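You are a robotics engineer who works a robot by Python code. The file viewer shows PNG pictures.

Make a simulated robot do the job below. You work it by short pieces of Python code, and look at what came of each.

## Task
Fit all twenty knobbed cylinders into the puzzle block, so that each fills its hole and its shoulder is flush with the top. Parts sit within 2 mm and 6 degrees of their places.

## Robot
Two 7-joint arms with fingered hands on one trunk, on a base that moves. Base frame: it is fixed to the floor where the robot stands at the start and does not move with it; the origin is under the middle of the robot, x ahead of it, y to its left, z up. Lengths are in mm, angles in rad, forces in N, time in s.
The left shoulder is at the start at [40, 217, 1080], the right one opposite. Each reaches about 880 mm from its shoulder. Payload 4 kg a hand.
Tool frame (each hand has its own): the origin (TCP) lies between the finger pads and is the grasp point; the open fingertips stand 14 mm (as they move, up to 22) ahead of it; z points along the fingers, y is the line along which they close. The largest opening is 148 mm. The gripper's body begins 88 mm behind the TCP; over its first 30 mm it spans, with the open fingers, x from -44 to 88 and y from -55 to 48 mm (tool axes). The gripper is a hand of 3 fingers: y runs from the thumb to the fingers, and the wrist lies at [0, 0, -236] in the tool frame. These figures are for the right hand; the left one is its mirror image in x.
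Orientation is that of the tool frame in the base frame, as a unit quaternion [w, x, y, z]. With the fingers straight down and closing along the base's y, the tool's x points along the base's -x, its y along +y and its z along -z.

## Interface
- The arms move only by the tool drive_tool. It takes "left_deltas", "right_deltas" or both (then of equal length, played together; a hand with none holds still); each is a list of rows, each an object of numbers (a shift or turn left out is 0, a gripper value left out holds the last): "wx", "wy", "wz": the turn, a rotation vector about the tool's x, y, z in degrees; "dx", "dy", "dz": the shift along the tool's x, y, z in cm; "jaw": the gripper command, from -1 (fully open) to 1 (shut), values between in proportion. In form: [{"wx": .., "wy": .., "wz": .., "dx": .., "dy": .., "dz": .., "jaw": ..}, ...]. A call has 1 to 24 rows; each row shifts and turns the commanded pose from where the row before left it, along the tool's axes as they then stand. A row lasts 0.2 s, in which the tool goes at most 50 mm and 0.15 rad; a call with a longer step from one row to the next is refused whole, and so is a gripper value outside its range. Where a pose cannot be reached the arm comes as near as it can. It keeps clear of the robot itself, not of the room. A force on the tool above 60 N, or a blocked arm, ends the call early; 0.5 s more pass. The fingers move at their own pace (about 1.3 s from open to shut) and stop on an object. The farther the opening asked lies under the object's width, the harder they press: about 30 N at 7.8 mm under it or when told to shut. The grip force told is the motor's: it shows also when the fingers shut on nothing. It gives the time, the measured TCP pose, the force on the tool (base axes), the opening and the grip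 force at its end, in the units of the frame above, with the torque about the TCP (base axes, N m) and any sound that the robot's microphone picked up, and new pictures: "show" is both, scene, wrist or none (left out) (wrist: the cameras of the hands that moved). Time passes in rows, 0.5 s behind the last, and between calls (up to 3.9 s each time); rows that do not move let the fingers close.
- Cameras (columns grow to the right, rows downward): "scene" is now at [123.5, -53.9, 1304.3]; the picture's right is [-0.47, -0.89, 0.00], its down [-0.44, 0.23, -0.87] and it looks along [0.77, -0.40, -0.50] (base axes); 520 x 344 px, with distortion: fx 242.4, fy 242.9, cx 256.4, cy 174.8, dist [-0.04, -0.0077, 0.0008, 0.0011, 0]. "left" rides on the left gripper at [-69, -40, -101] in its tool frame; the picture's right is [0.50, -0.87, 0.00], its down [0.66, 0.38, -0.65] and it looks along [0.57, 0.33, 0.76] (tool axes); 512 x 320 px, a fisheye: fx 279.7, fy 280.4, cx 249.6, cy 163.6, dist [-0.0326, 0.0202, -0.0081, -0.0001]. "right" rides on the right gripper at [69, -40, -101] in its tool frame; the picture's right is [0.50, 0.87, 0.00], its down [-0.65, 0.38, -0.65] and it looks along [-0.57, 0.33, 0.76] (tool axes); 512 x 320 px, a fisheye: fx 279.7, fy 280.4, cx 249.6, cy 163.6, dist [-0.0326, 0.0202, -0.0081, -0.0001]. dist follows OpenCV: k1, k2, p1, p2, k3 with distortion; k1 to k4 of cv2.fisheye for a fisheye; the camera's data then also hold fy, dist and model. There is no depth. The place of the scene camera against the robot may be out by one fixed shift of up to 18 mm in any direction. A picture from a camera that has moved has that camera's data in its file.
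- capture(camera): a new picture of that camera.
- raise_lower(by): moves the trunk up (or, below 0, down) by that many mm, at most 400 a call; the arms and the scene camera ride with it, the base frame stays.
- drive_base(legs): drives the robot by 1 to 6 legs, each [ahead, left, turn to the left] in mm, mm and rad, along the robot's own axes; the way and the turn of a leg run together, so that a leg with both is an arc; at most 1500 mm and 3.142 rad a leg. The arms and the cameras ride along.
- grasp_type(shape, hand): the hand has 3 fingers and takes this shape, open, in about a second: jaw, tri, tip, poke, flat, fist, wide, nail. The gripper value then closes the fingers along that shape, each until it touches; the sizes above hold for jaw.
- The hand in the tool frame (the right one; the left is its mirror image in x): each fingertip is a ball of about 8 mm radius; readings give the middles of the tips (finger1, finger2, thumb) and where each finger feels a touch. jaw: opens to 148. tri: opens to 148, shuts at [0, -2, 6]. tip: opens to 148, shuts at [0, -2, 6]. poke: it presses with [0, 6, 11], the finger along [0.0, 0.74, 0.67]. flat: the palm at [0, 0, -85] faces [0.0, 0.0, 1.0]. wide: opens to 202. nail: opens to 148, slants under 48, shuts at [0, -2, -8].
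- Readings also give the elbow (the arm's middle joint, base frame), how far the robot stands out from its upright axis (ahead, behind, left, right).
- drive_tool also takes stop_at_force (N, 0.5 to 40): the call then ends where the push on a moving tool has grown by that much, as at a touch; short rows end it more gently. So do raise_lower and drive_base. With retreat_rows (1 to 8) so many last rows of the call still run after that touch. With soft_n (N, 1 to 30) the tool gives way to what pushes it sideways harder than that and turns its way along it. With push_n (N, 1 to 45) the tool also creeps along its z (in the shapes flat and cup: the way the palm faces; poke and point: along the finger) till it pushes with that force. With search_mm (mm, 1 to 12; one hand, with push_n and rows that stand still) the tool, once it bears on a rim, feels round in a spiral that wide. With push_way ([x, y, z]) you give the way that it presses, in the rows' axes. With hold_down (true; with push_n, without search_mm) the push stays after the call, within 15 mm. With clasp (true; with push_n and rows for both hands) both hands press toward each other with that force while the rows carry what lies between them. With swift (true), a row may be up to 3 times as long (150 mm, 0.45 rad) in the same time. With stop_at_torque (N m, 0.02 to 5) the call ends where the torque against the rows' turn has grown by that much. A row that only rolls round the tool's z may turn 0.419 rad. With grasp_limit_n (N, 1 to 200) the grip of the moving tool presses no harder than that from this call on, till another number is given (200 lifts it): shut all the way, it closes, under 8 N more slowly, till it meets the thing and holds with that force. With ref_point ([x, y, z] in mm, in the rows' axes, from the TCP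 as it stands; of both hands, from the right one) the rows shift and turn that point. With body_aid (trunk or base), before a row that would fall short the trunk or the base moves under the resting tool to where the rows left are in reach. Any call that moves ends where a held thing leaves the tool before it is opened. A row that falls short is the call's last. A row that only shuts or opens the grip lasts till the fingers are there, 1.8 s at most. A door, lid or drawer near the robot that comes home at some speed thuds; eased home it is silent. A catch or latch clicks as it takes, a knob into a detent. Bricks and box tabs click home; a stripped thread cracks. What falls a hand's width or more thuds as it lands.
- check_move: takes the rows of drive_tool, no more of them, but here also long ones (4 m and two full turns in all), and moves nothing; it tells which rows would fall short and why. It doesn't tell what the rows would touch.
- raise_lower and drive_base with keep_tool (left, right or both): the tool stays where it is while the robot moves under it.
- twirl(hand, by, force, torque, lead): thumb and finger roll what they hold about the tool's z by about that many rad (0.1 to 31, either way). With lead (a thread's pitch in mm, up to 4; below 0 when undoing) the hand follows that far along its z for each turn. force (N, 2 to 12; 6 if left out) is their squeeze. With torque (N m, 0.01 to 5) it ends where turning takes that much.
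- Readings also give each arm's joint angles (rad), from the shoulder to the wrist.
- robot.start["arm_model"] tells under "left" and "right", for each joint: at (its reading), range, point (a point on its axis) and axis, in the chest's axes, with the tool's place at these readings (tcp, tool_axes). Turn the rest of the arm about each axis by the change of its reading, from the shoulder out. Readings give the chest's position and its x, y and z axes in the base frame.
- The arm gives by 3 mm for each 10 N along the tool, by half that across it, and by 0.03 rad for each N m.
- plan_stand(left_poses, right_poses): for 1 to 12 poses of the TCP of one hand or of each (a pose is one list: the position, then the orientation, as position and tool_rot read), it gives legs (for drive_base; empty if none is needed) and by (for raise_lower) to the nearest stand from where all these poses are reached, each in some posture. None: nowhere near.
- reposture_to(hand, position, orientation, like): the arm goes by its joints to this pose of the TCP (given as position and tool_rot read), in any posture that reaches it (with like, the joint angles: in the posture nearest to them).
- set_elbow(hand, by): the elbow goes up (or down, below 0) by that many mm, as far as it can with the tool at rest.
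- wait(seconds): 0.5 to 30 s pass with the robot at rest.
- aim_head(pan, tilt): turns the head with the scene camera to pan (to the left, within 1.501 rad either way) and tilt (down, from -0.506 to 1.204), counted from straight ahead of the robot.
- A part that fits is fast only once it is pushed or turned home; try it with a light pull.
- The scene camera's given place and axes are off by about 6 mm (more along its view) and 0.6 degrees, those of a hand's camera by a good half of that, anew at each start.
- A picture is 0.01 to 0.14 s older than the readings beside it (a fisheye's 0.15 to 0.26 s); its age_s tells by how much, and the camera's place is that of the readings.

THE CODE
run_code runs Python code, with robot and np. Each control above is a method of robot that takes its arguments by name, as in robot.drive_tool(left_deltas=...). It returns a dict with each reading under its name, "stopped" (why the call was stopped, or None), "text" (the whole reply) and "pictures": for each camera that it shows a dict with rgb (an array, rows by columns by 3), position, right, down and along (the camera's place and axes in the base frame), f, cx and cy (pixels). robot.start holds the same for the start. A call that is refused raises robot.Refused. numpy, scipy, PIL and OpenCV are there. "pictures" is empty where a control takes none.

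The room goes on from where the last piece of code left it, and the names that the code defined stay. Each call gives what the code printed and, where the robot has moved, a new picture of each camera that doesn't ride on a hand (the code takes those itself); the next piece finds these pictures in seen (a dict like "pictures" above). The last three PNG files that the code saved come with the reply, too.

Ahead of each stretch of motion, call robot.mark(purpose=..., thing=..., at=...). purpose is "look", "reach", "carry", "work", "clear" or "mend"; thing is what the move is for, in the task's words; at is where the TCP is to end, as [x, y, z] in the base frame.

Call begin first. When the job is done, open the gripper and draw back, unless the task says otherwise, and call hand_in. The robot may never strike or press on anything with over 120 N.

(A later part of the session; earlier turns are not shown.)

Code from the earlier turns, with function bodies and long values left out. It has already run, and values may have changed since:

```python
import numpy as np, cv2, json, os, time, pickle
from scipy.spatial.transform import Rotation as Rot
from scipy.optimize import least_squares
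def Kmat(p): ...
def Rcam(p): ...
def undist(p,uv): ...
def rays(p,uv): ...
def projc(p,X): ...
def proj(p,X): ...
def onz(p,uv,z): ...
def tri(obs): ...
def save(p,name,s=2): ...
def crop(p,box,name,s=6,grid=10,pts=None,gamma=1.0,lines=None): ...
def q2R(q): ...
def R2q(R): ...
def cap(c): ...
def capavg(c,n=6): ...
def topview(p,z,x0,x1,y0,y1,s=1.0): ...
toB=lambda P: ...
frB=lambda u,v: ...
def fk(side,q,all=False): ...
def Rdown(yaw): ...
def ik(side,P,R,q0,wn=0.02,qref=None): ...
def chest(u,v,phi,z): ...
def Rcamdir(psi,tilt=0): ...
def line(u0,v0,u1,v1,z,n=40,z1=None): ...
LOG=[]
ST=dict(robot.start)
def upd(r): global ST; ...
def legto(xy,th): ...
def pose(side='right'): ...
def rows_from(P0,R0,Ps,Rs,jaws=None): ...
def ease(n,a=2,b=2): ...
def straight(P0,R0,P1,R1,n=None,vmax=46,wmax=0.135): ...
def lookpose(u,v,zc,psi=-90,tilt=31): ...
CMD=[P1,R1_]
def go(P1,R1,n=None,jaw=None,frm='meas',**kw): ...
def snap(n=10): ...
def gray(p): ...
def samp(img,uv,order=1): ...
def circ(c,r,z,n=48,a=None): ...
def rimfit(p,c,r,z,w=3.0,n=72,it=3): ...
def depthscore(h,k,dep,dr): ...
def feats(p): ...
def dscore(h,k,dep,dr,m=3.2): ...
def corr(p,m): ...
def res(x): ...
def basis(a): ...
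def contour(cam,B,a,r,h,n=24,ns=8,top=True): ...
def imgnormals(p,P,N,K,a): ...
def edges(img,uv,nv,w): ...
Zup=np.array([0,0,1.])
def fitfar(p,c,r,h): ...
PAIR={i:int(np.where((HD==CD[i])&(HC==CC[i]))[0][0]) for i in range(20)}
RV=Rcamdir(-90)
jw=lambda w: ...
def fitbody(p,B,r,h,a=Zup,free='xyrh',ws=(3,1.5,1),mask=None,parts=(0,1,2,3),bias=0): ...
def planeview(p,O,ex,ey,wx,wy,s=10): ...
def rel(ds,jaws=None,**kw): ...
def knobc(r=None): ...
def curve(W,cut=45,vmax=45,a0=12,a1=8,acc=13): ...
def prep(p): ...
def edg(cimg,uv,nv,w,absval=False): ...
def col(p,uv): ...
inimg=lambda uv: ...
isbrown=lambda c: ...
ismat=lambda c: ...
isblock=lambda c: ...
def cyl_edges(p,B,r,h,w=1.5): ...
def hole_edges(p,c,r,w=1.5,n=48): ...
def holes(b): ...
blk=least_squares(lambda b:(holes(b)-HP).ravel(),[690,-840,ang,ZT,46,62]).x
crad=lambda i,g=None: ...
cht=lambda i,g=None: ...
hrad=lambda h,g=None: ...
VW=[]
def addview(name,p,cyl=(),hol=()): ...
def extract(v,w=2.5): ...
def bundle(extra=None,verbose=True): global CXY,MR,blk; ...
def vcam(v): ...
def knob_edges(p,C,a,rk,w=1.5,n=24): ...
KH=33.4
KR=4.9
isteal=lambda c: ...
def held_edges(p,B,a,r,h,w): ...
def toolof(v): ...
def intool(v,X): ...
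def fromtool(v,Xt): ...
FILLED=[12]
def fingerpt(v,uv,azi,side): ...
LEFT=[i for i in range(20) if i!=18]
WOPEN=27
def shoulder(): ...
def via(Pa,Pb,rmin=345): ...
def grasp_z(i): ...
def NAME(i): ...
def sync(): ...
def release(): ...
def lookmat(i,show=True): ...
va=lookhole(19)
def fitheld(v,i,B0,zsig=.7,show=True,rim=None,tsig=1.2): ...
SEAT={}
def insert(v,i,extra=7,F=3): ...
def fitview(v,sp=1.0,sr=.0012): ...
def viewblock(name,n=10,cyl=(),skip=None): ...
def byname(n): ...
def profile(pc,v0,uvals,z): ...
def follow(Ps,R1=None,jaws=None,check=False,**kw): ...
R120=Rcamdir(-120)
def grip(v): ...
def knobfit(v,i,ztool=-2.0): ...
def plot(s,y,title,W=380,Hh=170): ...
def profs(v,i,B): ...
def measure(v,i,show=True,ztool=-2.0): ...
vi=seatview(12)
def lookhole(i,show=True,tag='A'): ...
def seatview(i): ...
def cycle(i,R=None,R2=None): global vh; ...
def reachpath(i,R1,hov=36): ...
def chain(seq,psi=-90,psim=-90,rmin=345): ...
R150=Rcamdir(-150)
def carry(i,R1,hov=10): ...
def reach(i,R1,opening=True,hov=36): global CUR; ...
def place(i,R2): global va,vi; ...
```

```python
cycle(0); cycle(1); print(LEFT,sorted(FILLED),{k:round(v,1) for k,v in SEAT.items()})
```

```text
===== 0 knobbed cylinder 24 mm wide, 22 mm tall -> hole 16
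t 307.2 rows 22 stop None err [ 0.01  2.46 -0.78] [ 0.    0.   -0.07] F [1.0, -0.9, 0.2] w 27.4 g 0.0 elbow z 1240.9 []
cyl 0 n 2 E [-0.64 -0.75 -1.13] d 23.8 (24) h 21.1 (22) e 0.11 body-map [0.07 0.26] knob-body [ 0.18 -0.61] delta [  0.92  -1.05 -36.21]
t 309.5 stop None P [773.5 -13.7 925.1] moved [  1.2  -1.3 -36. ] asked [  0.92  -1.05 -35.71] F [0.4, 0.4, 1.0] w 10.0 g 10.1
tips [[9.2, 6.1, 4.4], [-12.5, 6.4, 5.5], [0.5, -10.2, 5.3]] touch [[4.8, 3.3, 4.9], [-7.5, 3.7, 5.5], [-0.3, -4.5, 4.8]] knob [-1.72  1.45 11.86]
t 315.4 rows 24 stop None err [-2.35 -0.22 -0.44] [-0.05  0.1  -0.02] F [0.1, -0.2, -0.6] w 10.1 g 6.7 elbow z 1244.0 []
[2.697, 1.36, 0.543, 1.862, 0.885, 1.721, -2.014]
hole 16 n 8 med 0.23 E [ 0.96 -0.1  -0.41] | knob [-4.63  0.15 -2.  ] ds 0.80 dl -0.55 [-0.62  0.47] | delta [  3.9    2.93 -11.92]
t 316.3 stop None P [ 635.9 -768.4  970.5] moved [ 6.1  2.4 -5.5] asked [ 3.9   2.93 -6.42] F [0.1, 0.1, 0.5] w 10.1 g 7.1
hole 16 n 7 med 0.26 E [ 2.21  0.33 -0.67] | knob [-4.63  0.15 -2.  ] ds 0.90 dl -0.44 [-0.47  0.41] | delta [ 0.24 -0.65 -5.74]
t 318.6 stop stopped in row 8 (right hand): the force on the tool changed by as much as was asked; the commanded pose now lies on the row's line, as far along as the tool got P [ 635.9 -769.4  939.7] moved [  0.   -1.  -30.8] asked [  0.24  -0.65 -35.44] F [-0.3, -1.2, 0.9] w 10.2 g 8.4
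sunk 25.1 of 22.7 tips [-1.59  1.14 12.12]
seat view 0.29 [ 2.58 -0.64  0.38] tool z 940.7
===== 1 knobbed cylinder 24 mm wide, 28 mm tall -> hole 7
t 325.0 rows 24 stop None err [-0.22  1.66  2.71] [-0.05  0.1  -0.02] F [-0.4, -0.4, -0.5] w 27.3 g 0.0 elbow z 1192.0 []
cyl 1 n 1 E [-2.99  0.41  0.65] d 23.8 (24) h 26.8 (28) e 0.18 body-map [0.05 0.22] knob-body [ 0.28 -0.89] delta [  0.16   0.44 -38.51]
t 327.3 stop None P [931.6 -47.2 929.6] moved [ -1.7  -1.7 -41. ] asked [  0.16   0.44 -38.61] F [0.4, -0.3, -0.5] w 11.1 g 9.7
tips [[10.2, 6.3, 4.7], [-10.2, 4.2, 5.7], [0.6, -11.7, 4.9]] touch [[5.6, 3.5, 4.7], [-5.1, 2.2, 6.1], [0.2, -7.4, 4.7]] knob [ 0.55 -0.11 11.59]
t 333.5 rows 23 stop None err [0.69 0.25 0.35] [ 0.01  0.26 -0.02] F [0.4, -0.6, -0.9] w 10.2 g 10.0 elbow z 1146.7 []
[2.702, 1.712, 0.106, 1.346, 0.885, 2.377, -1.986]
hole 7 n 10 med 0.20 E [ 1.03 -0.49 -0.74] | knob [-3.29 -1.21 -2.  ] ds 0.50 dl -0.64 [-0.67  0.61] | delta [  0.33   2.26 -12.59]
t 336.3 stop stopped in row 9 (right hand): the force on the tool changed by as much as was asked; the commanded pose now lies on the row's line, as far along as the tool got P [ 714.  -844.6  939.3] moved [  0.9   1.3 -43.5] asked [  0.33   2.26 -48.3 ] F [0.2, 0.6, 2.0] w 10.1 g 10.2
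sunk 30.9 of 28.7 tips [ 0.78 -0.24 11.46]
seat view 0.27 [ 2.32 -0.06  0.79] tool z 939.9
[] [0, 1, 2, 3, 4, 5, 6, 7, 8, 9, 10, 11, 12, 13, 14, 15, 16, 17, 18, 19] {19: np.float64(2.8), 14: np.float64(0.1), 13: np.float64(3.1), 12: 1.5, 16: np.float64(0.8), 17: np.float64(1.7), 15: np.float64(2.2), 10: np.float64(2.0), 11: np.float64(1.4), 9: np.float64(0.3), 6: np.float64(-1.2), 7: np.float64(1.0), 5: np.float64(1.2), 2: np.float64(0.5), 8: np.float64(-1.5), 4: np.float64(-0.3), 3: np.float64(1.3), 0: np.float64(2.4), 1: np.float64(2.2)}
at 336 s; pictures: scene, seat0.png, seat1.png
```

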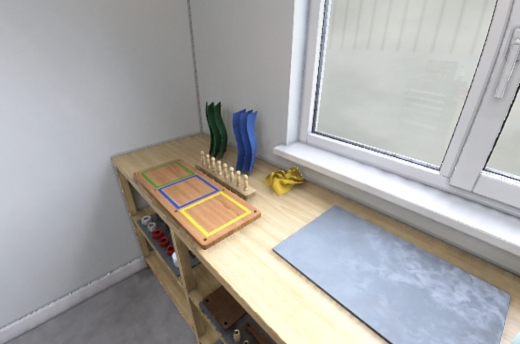

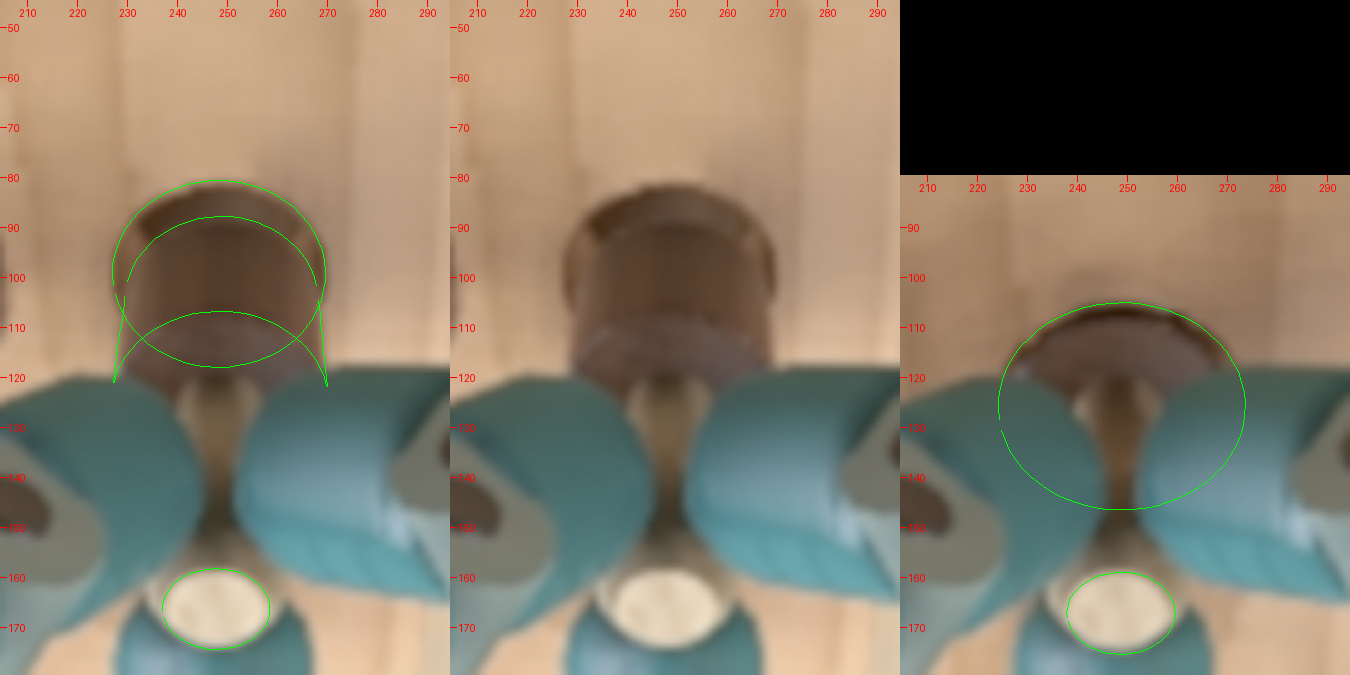

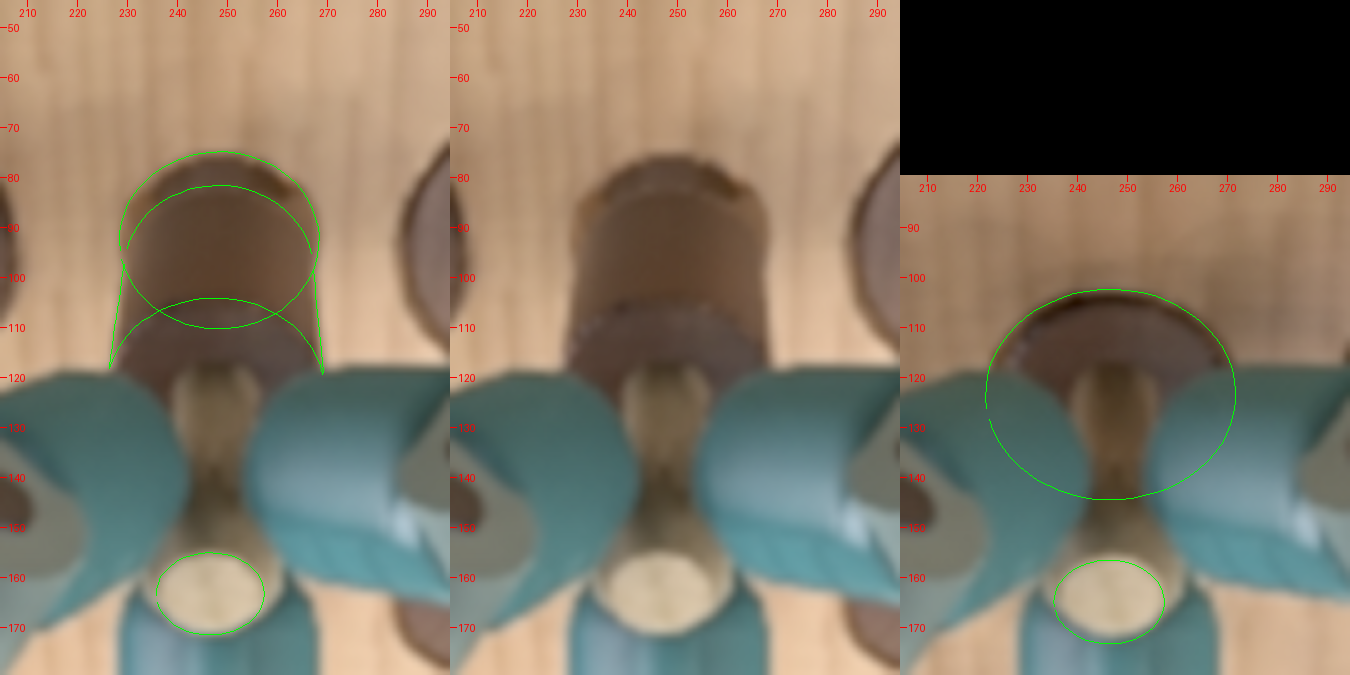

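```python
sync(); P0=CMD[0].copy(); P1=np.r_[frB(745,-735),1100]
Ps=curve([P0,P0+[0,0,65],P1],cut=25,vmax=30,a0=12,a1=8,acc=10); Ps=np.vstack([P0[None],Ps])
jaws=[jw(WOPEN) if P[2]<990 else -1 for P in Ps]
rv=Rot.from_matrix(RV.T@R150).as_rotvec(); k0=int(np.argmax(Ps[:,2]>975)); n=len(Ps)
s=np.clip((np.arange(n)-k0)/(n-1-k0),0,1); Rs=[RV@Rot.from_rotvec(rv*a).as_matrix() for a in s]
rows=rows_from(P0,RV,Ps,Rs,jaws); print(n,k0,max(abs(r['wz']) for r in rows))
txt=robot.check_move(right_deltas=rows)['text']; print(txt); assert txt.startswith('every')
robot.mark(purpose='clear',thing='puzzle block with the knobbed cylinders',at=[float(a) for a in P1])
r=upd(robot.drive_tool(right_deltas=rows)); CMD[:]=[P1,R150]; print(r['t'],r['stopped'],r['right_position'],r['right_width'],r['right_ft_force'])
pF=snap(24); crop(pF,(60,0,450,290),'a.png',4,grid=0,gamma=.8)
```

```text
11 3 8.571428571428582
every row is in reach
right fingertips at the last pose, as now bent (base frame): [[590.0, -851.0, 1095.0], [609.0, -855.0, 1094.0], [597.0, -870.0, 1095.0]]
339.8 None [598.6, -859.0, 1101.0] 147.4 [-0.2, -0.5, -0.2]
at 340 s; pictures: scene, a.png
```

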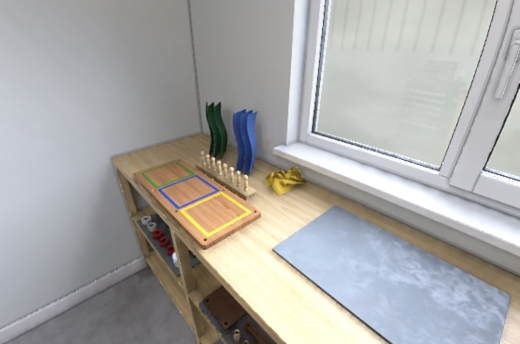

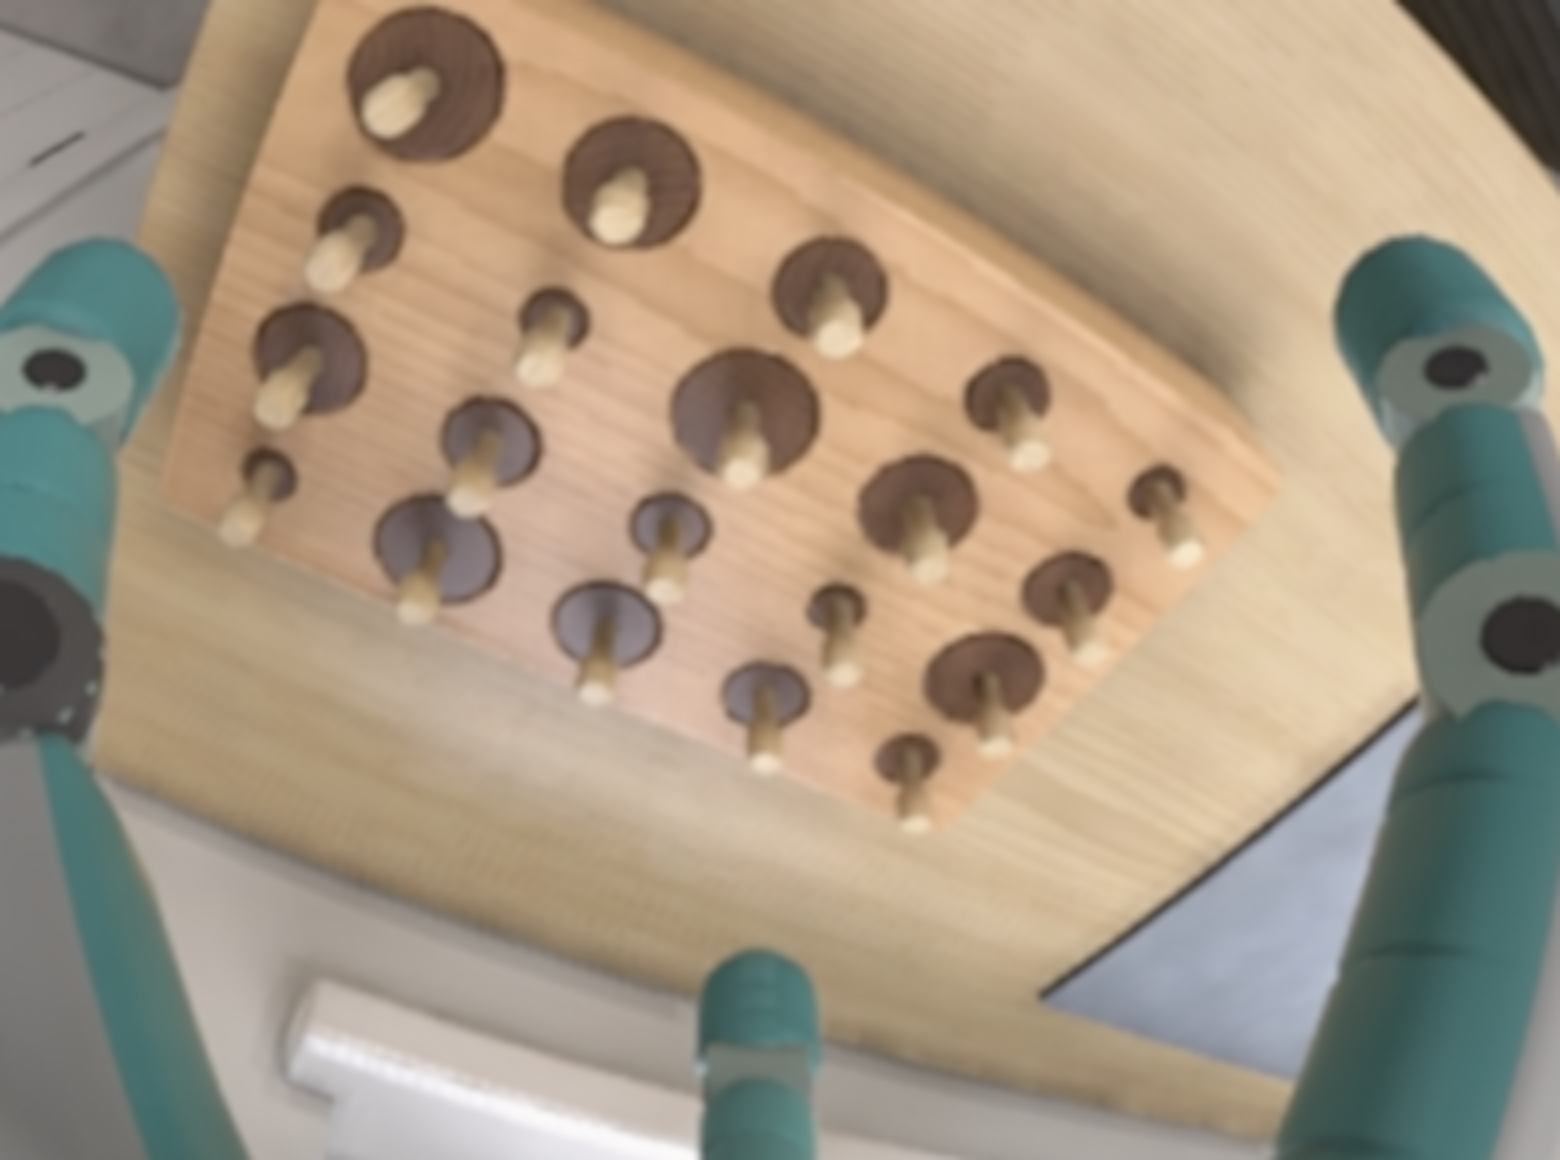

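```python
addview('F',pF,(),range(20)); vF=VW[-1]
for w_ in(4,3,2): extract(vF,w_); fitview(vF,sp=3)
print(len(vF['he']),vF['med'],vF['E'][:3],np.degrees(vF['E'][3:]))
pc=vcam(vF); Hs=holes(blk); Ls=[]; res_=[]
for h in range(20):
    x=np.r_[Hs[h]+[0,0,KH]]; 
    for w_ in(2.5,1.5,1.2):
        ok,E,nv,N=knob_edges(pc,x,Zup,KR,w_)
        x[2]=least_squares(lambda y:((proj(pc,np.r_[x[:2],y[0]]+KR*N)-E)*nv).sum(1)[ok],[x[2]],loss='cauchy',f_scale=.4).x[0]
    res_.append(x[2]-blk[3]-KH); Ls+=[proj(pc,circ(Hs[h],hrad(h),blk[3],40)),proj(pc,circ(Hs[h],KR,blk[3]+KH,20))]
print(np.round(res_,1).reshape(4,5))
print('seat tool z',[round(toolof(w)[0][2],1) for w in VW if w['name'].startswith('I')])
crop(pF,(90,0,390,220),'a.png',5,grid=0,gamma=.8,lines=Ls)
print('max force',max(np.linalg.norm(l['right_ft_force']) for l in LOG if 'right_ft_force' in l),{k for l in LOG for k in l})
```

```text
20 0.24827691949898065 [ 2.12 -1.54  0.89] [ 0.11  0.48 -0.75]
[[-1.5 -1.2 -0.6 -1.5 -1.2]
 [-0.2 -0.4 -0.5 -0.4 -1.4]
 [-1.  -0.9 -1.  -1.9 -1.3]
 [ 0.4  1.6 -0.5  1.1  1.3]]
seat tool z [np.float64(942.3), np.float64(940.9), np.float64(940.8), np.float64(940.8), np.float64(940.3), np.float64(941.7), np.float64(940.7), np.float64(940.5), np.float64(940.3), np.float64(941.6), np.float64(941.7), np.float64(942.0), np.float64(940.9), np.float64(940.5), np.float64(939.8), np.float64(940.7), np.float64(940.7), np.float64(939.9), np.float64(940.7), np.float64(939.9)]
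max force 2.6832815729997477 {'right_shape', 'left_ft_force', 'chest position', 'right_torque', 'right_ft_force', "left joints allow a turn about the tool's z of", 'robot x, y, heading', 'trunk travel left (down, up)', 'left_position', 'stopped in row 4 (right hand)', 'right_fingertips', 'stopped in row 12 (right hand)', 'head pan, tilt', 'stopped in row 9 (right hand)', 'stopped', 'left_joint angles', 'left_shape', 'left_gripper_force', 'left_mean force', 'chest axes', 'left_width', "right joints allow a turn about the tool's z of", 'left_fingertips', 't', 'right_width', 'right_touch', 'right_joint angles', 'left_elbow', 'right_elbow', 'right_tool_rot', 'stopped in row 8 (right hand)', 'right_position', 'left_torque', 'right_mean force', 'stopped in row 11 (right hand)', 'right_gripper_force', 'stands out', 'left_tool_rot'}
at 340 s; pictures: a.png
```

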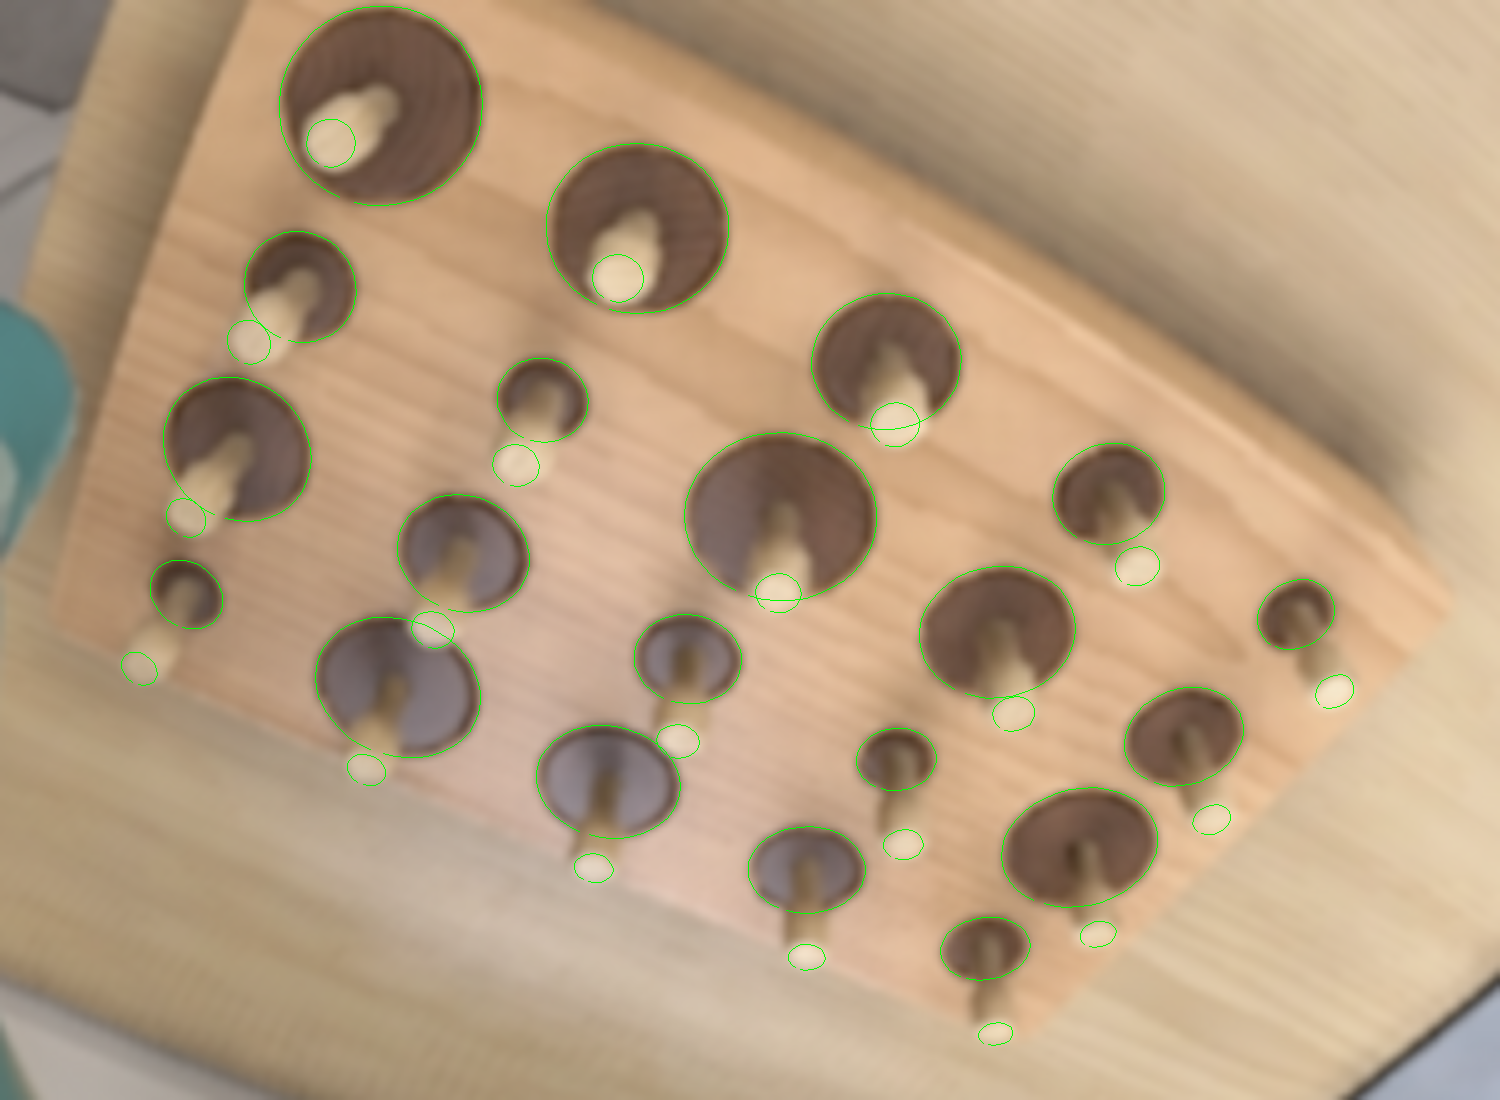

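Request:
hand_in()

```text
Handed in.
```

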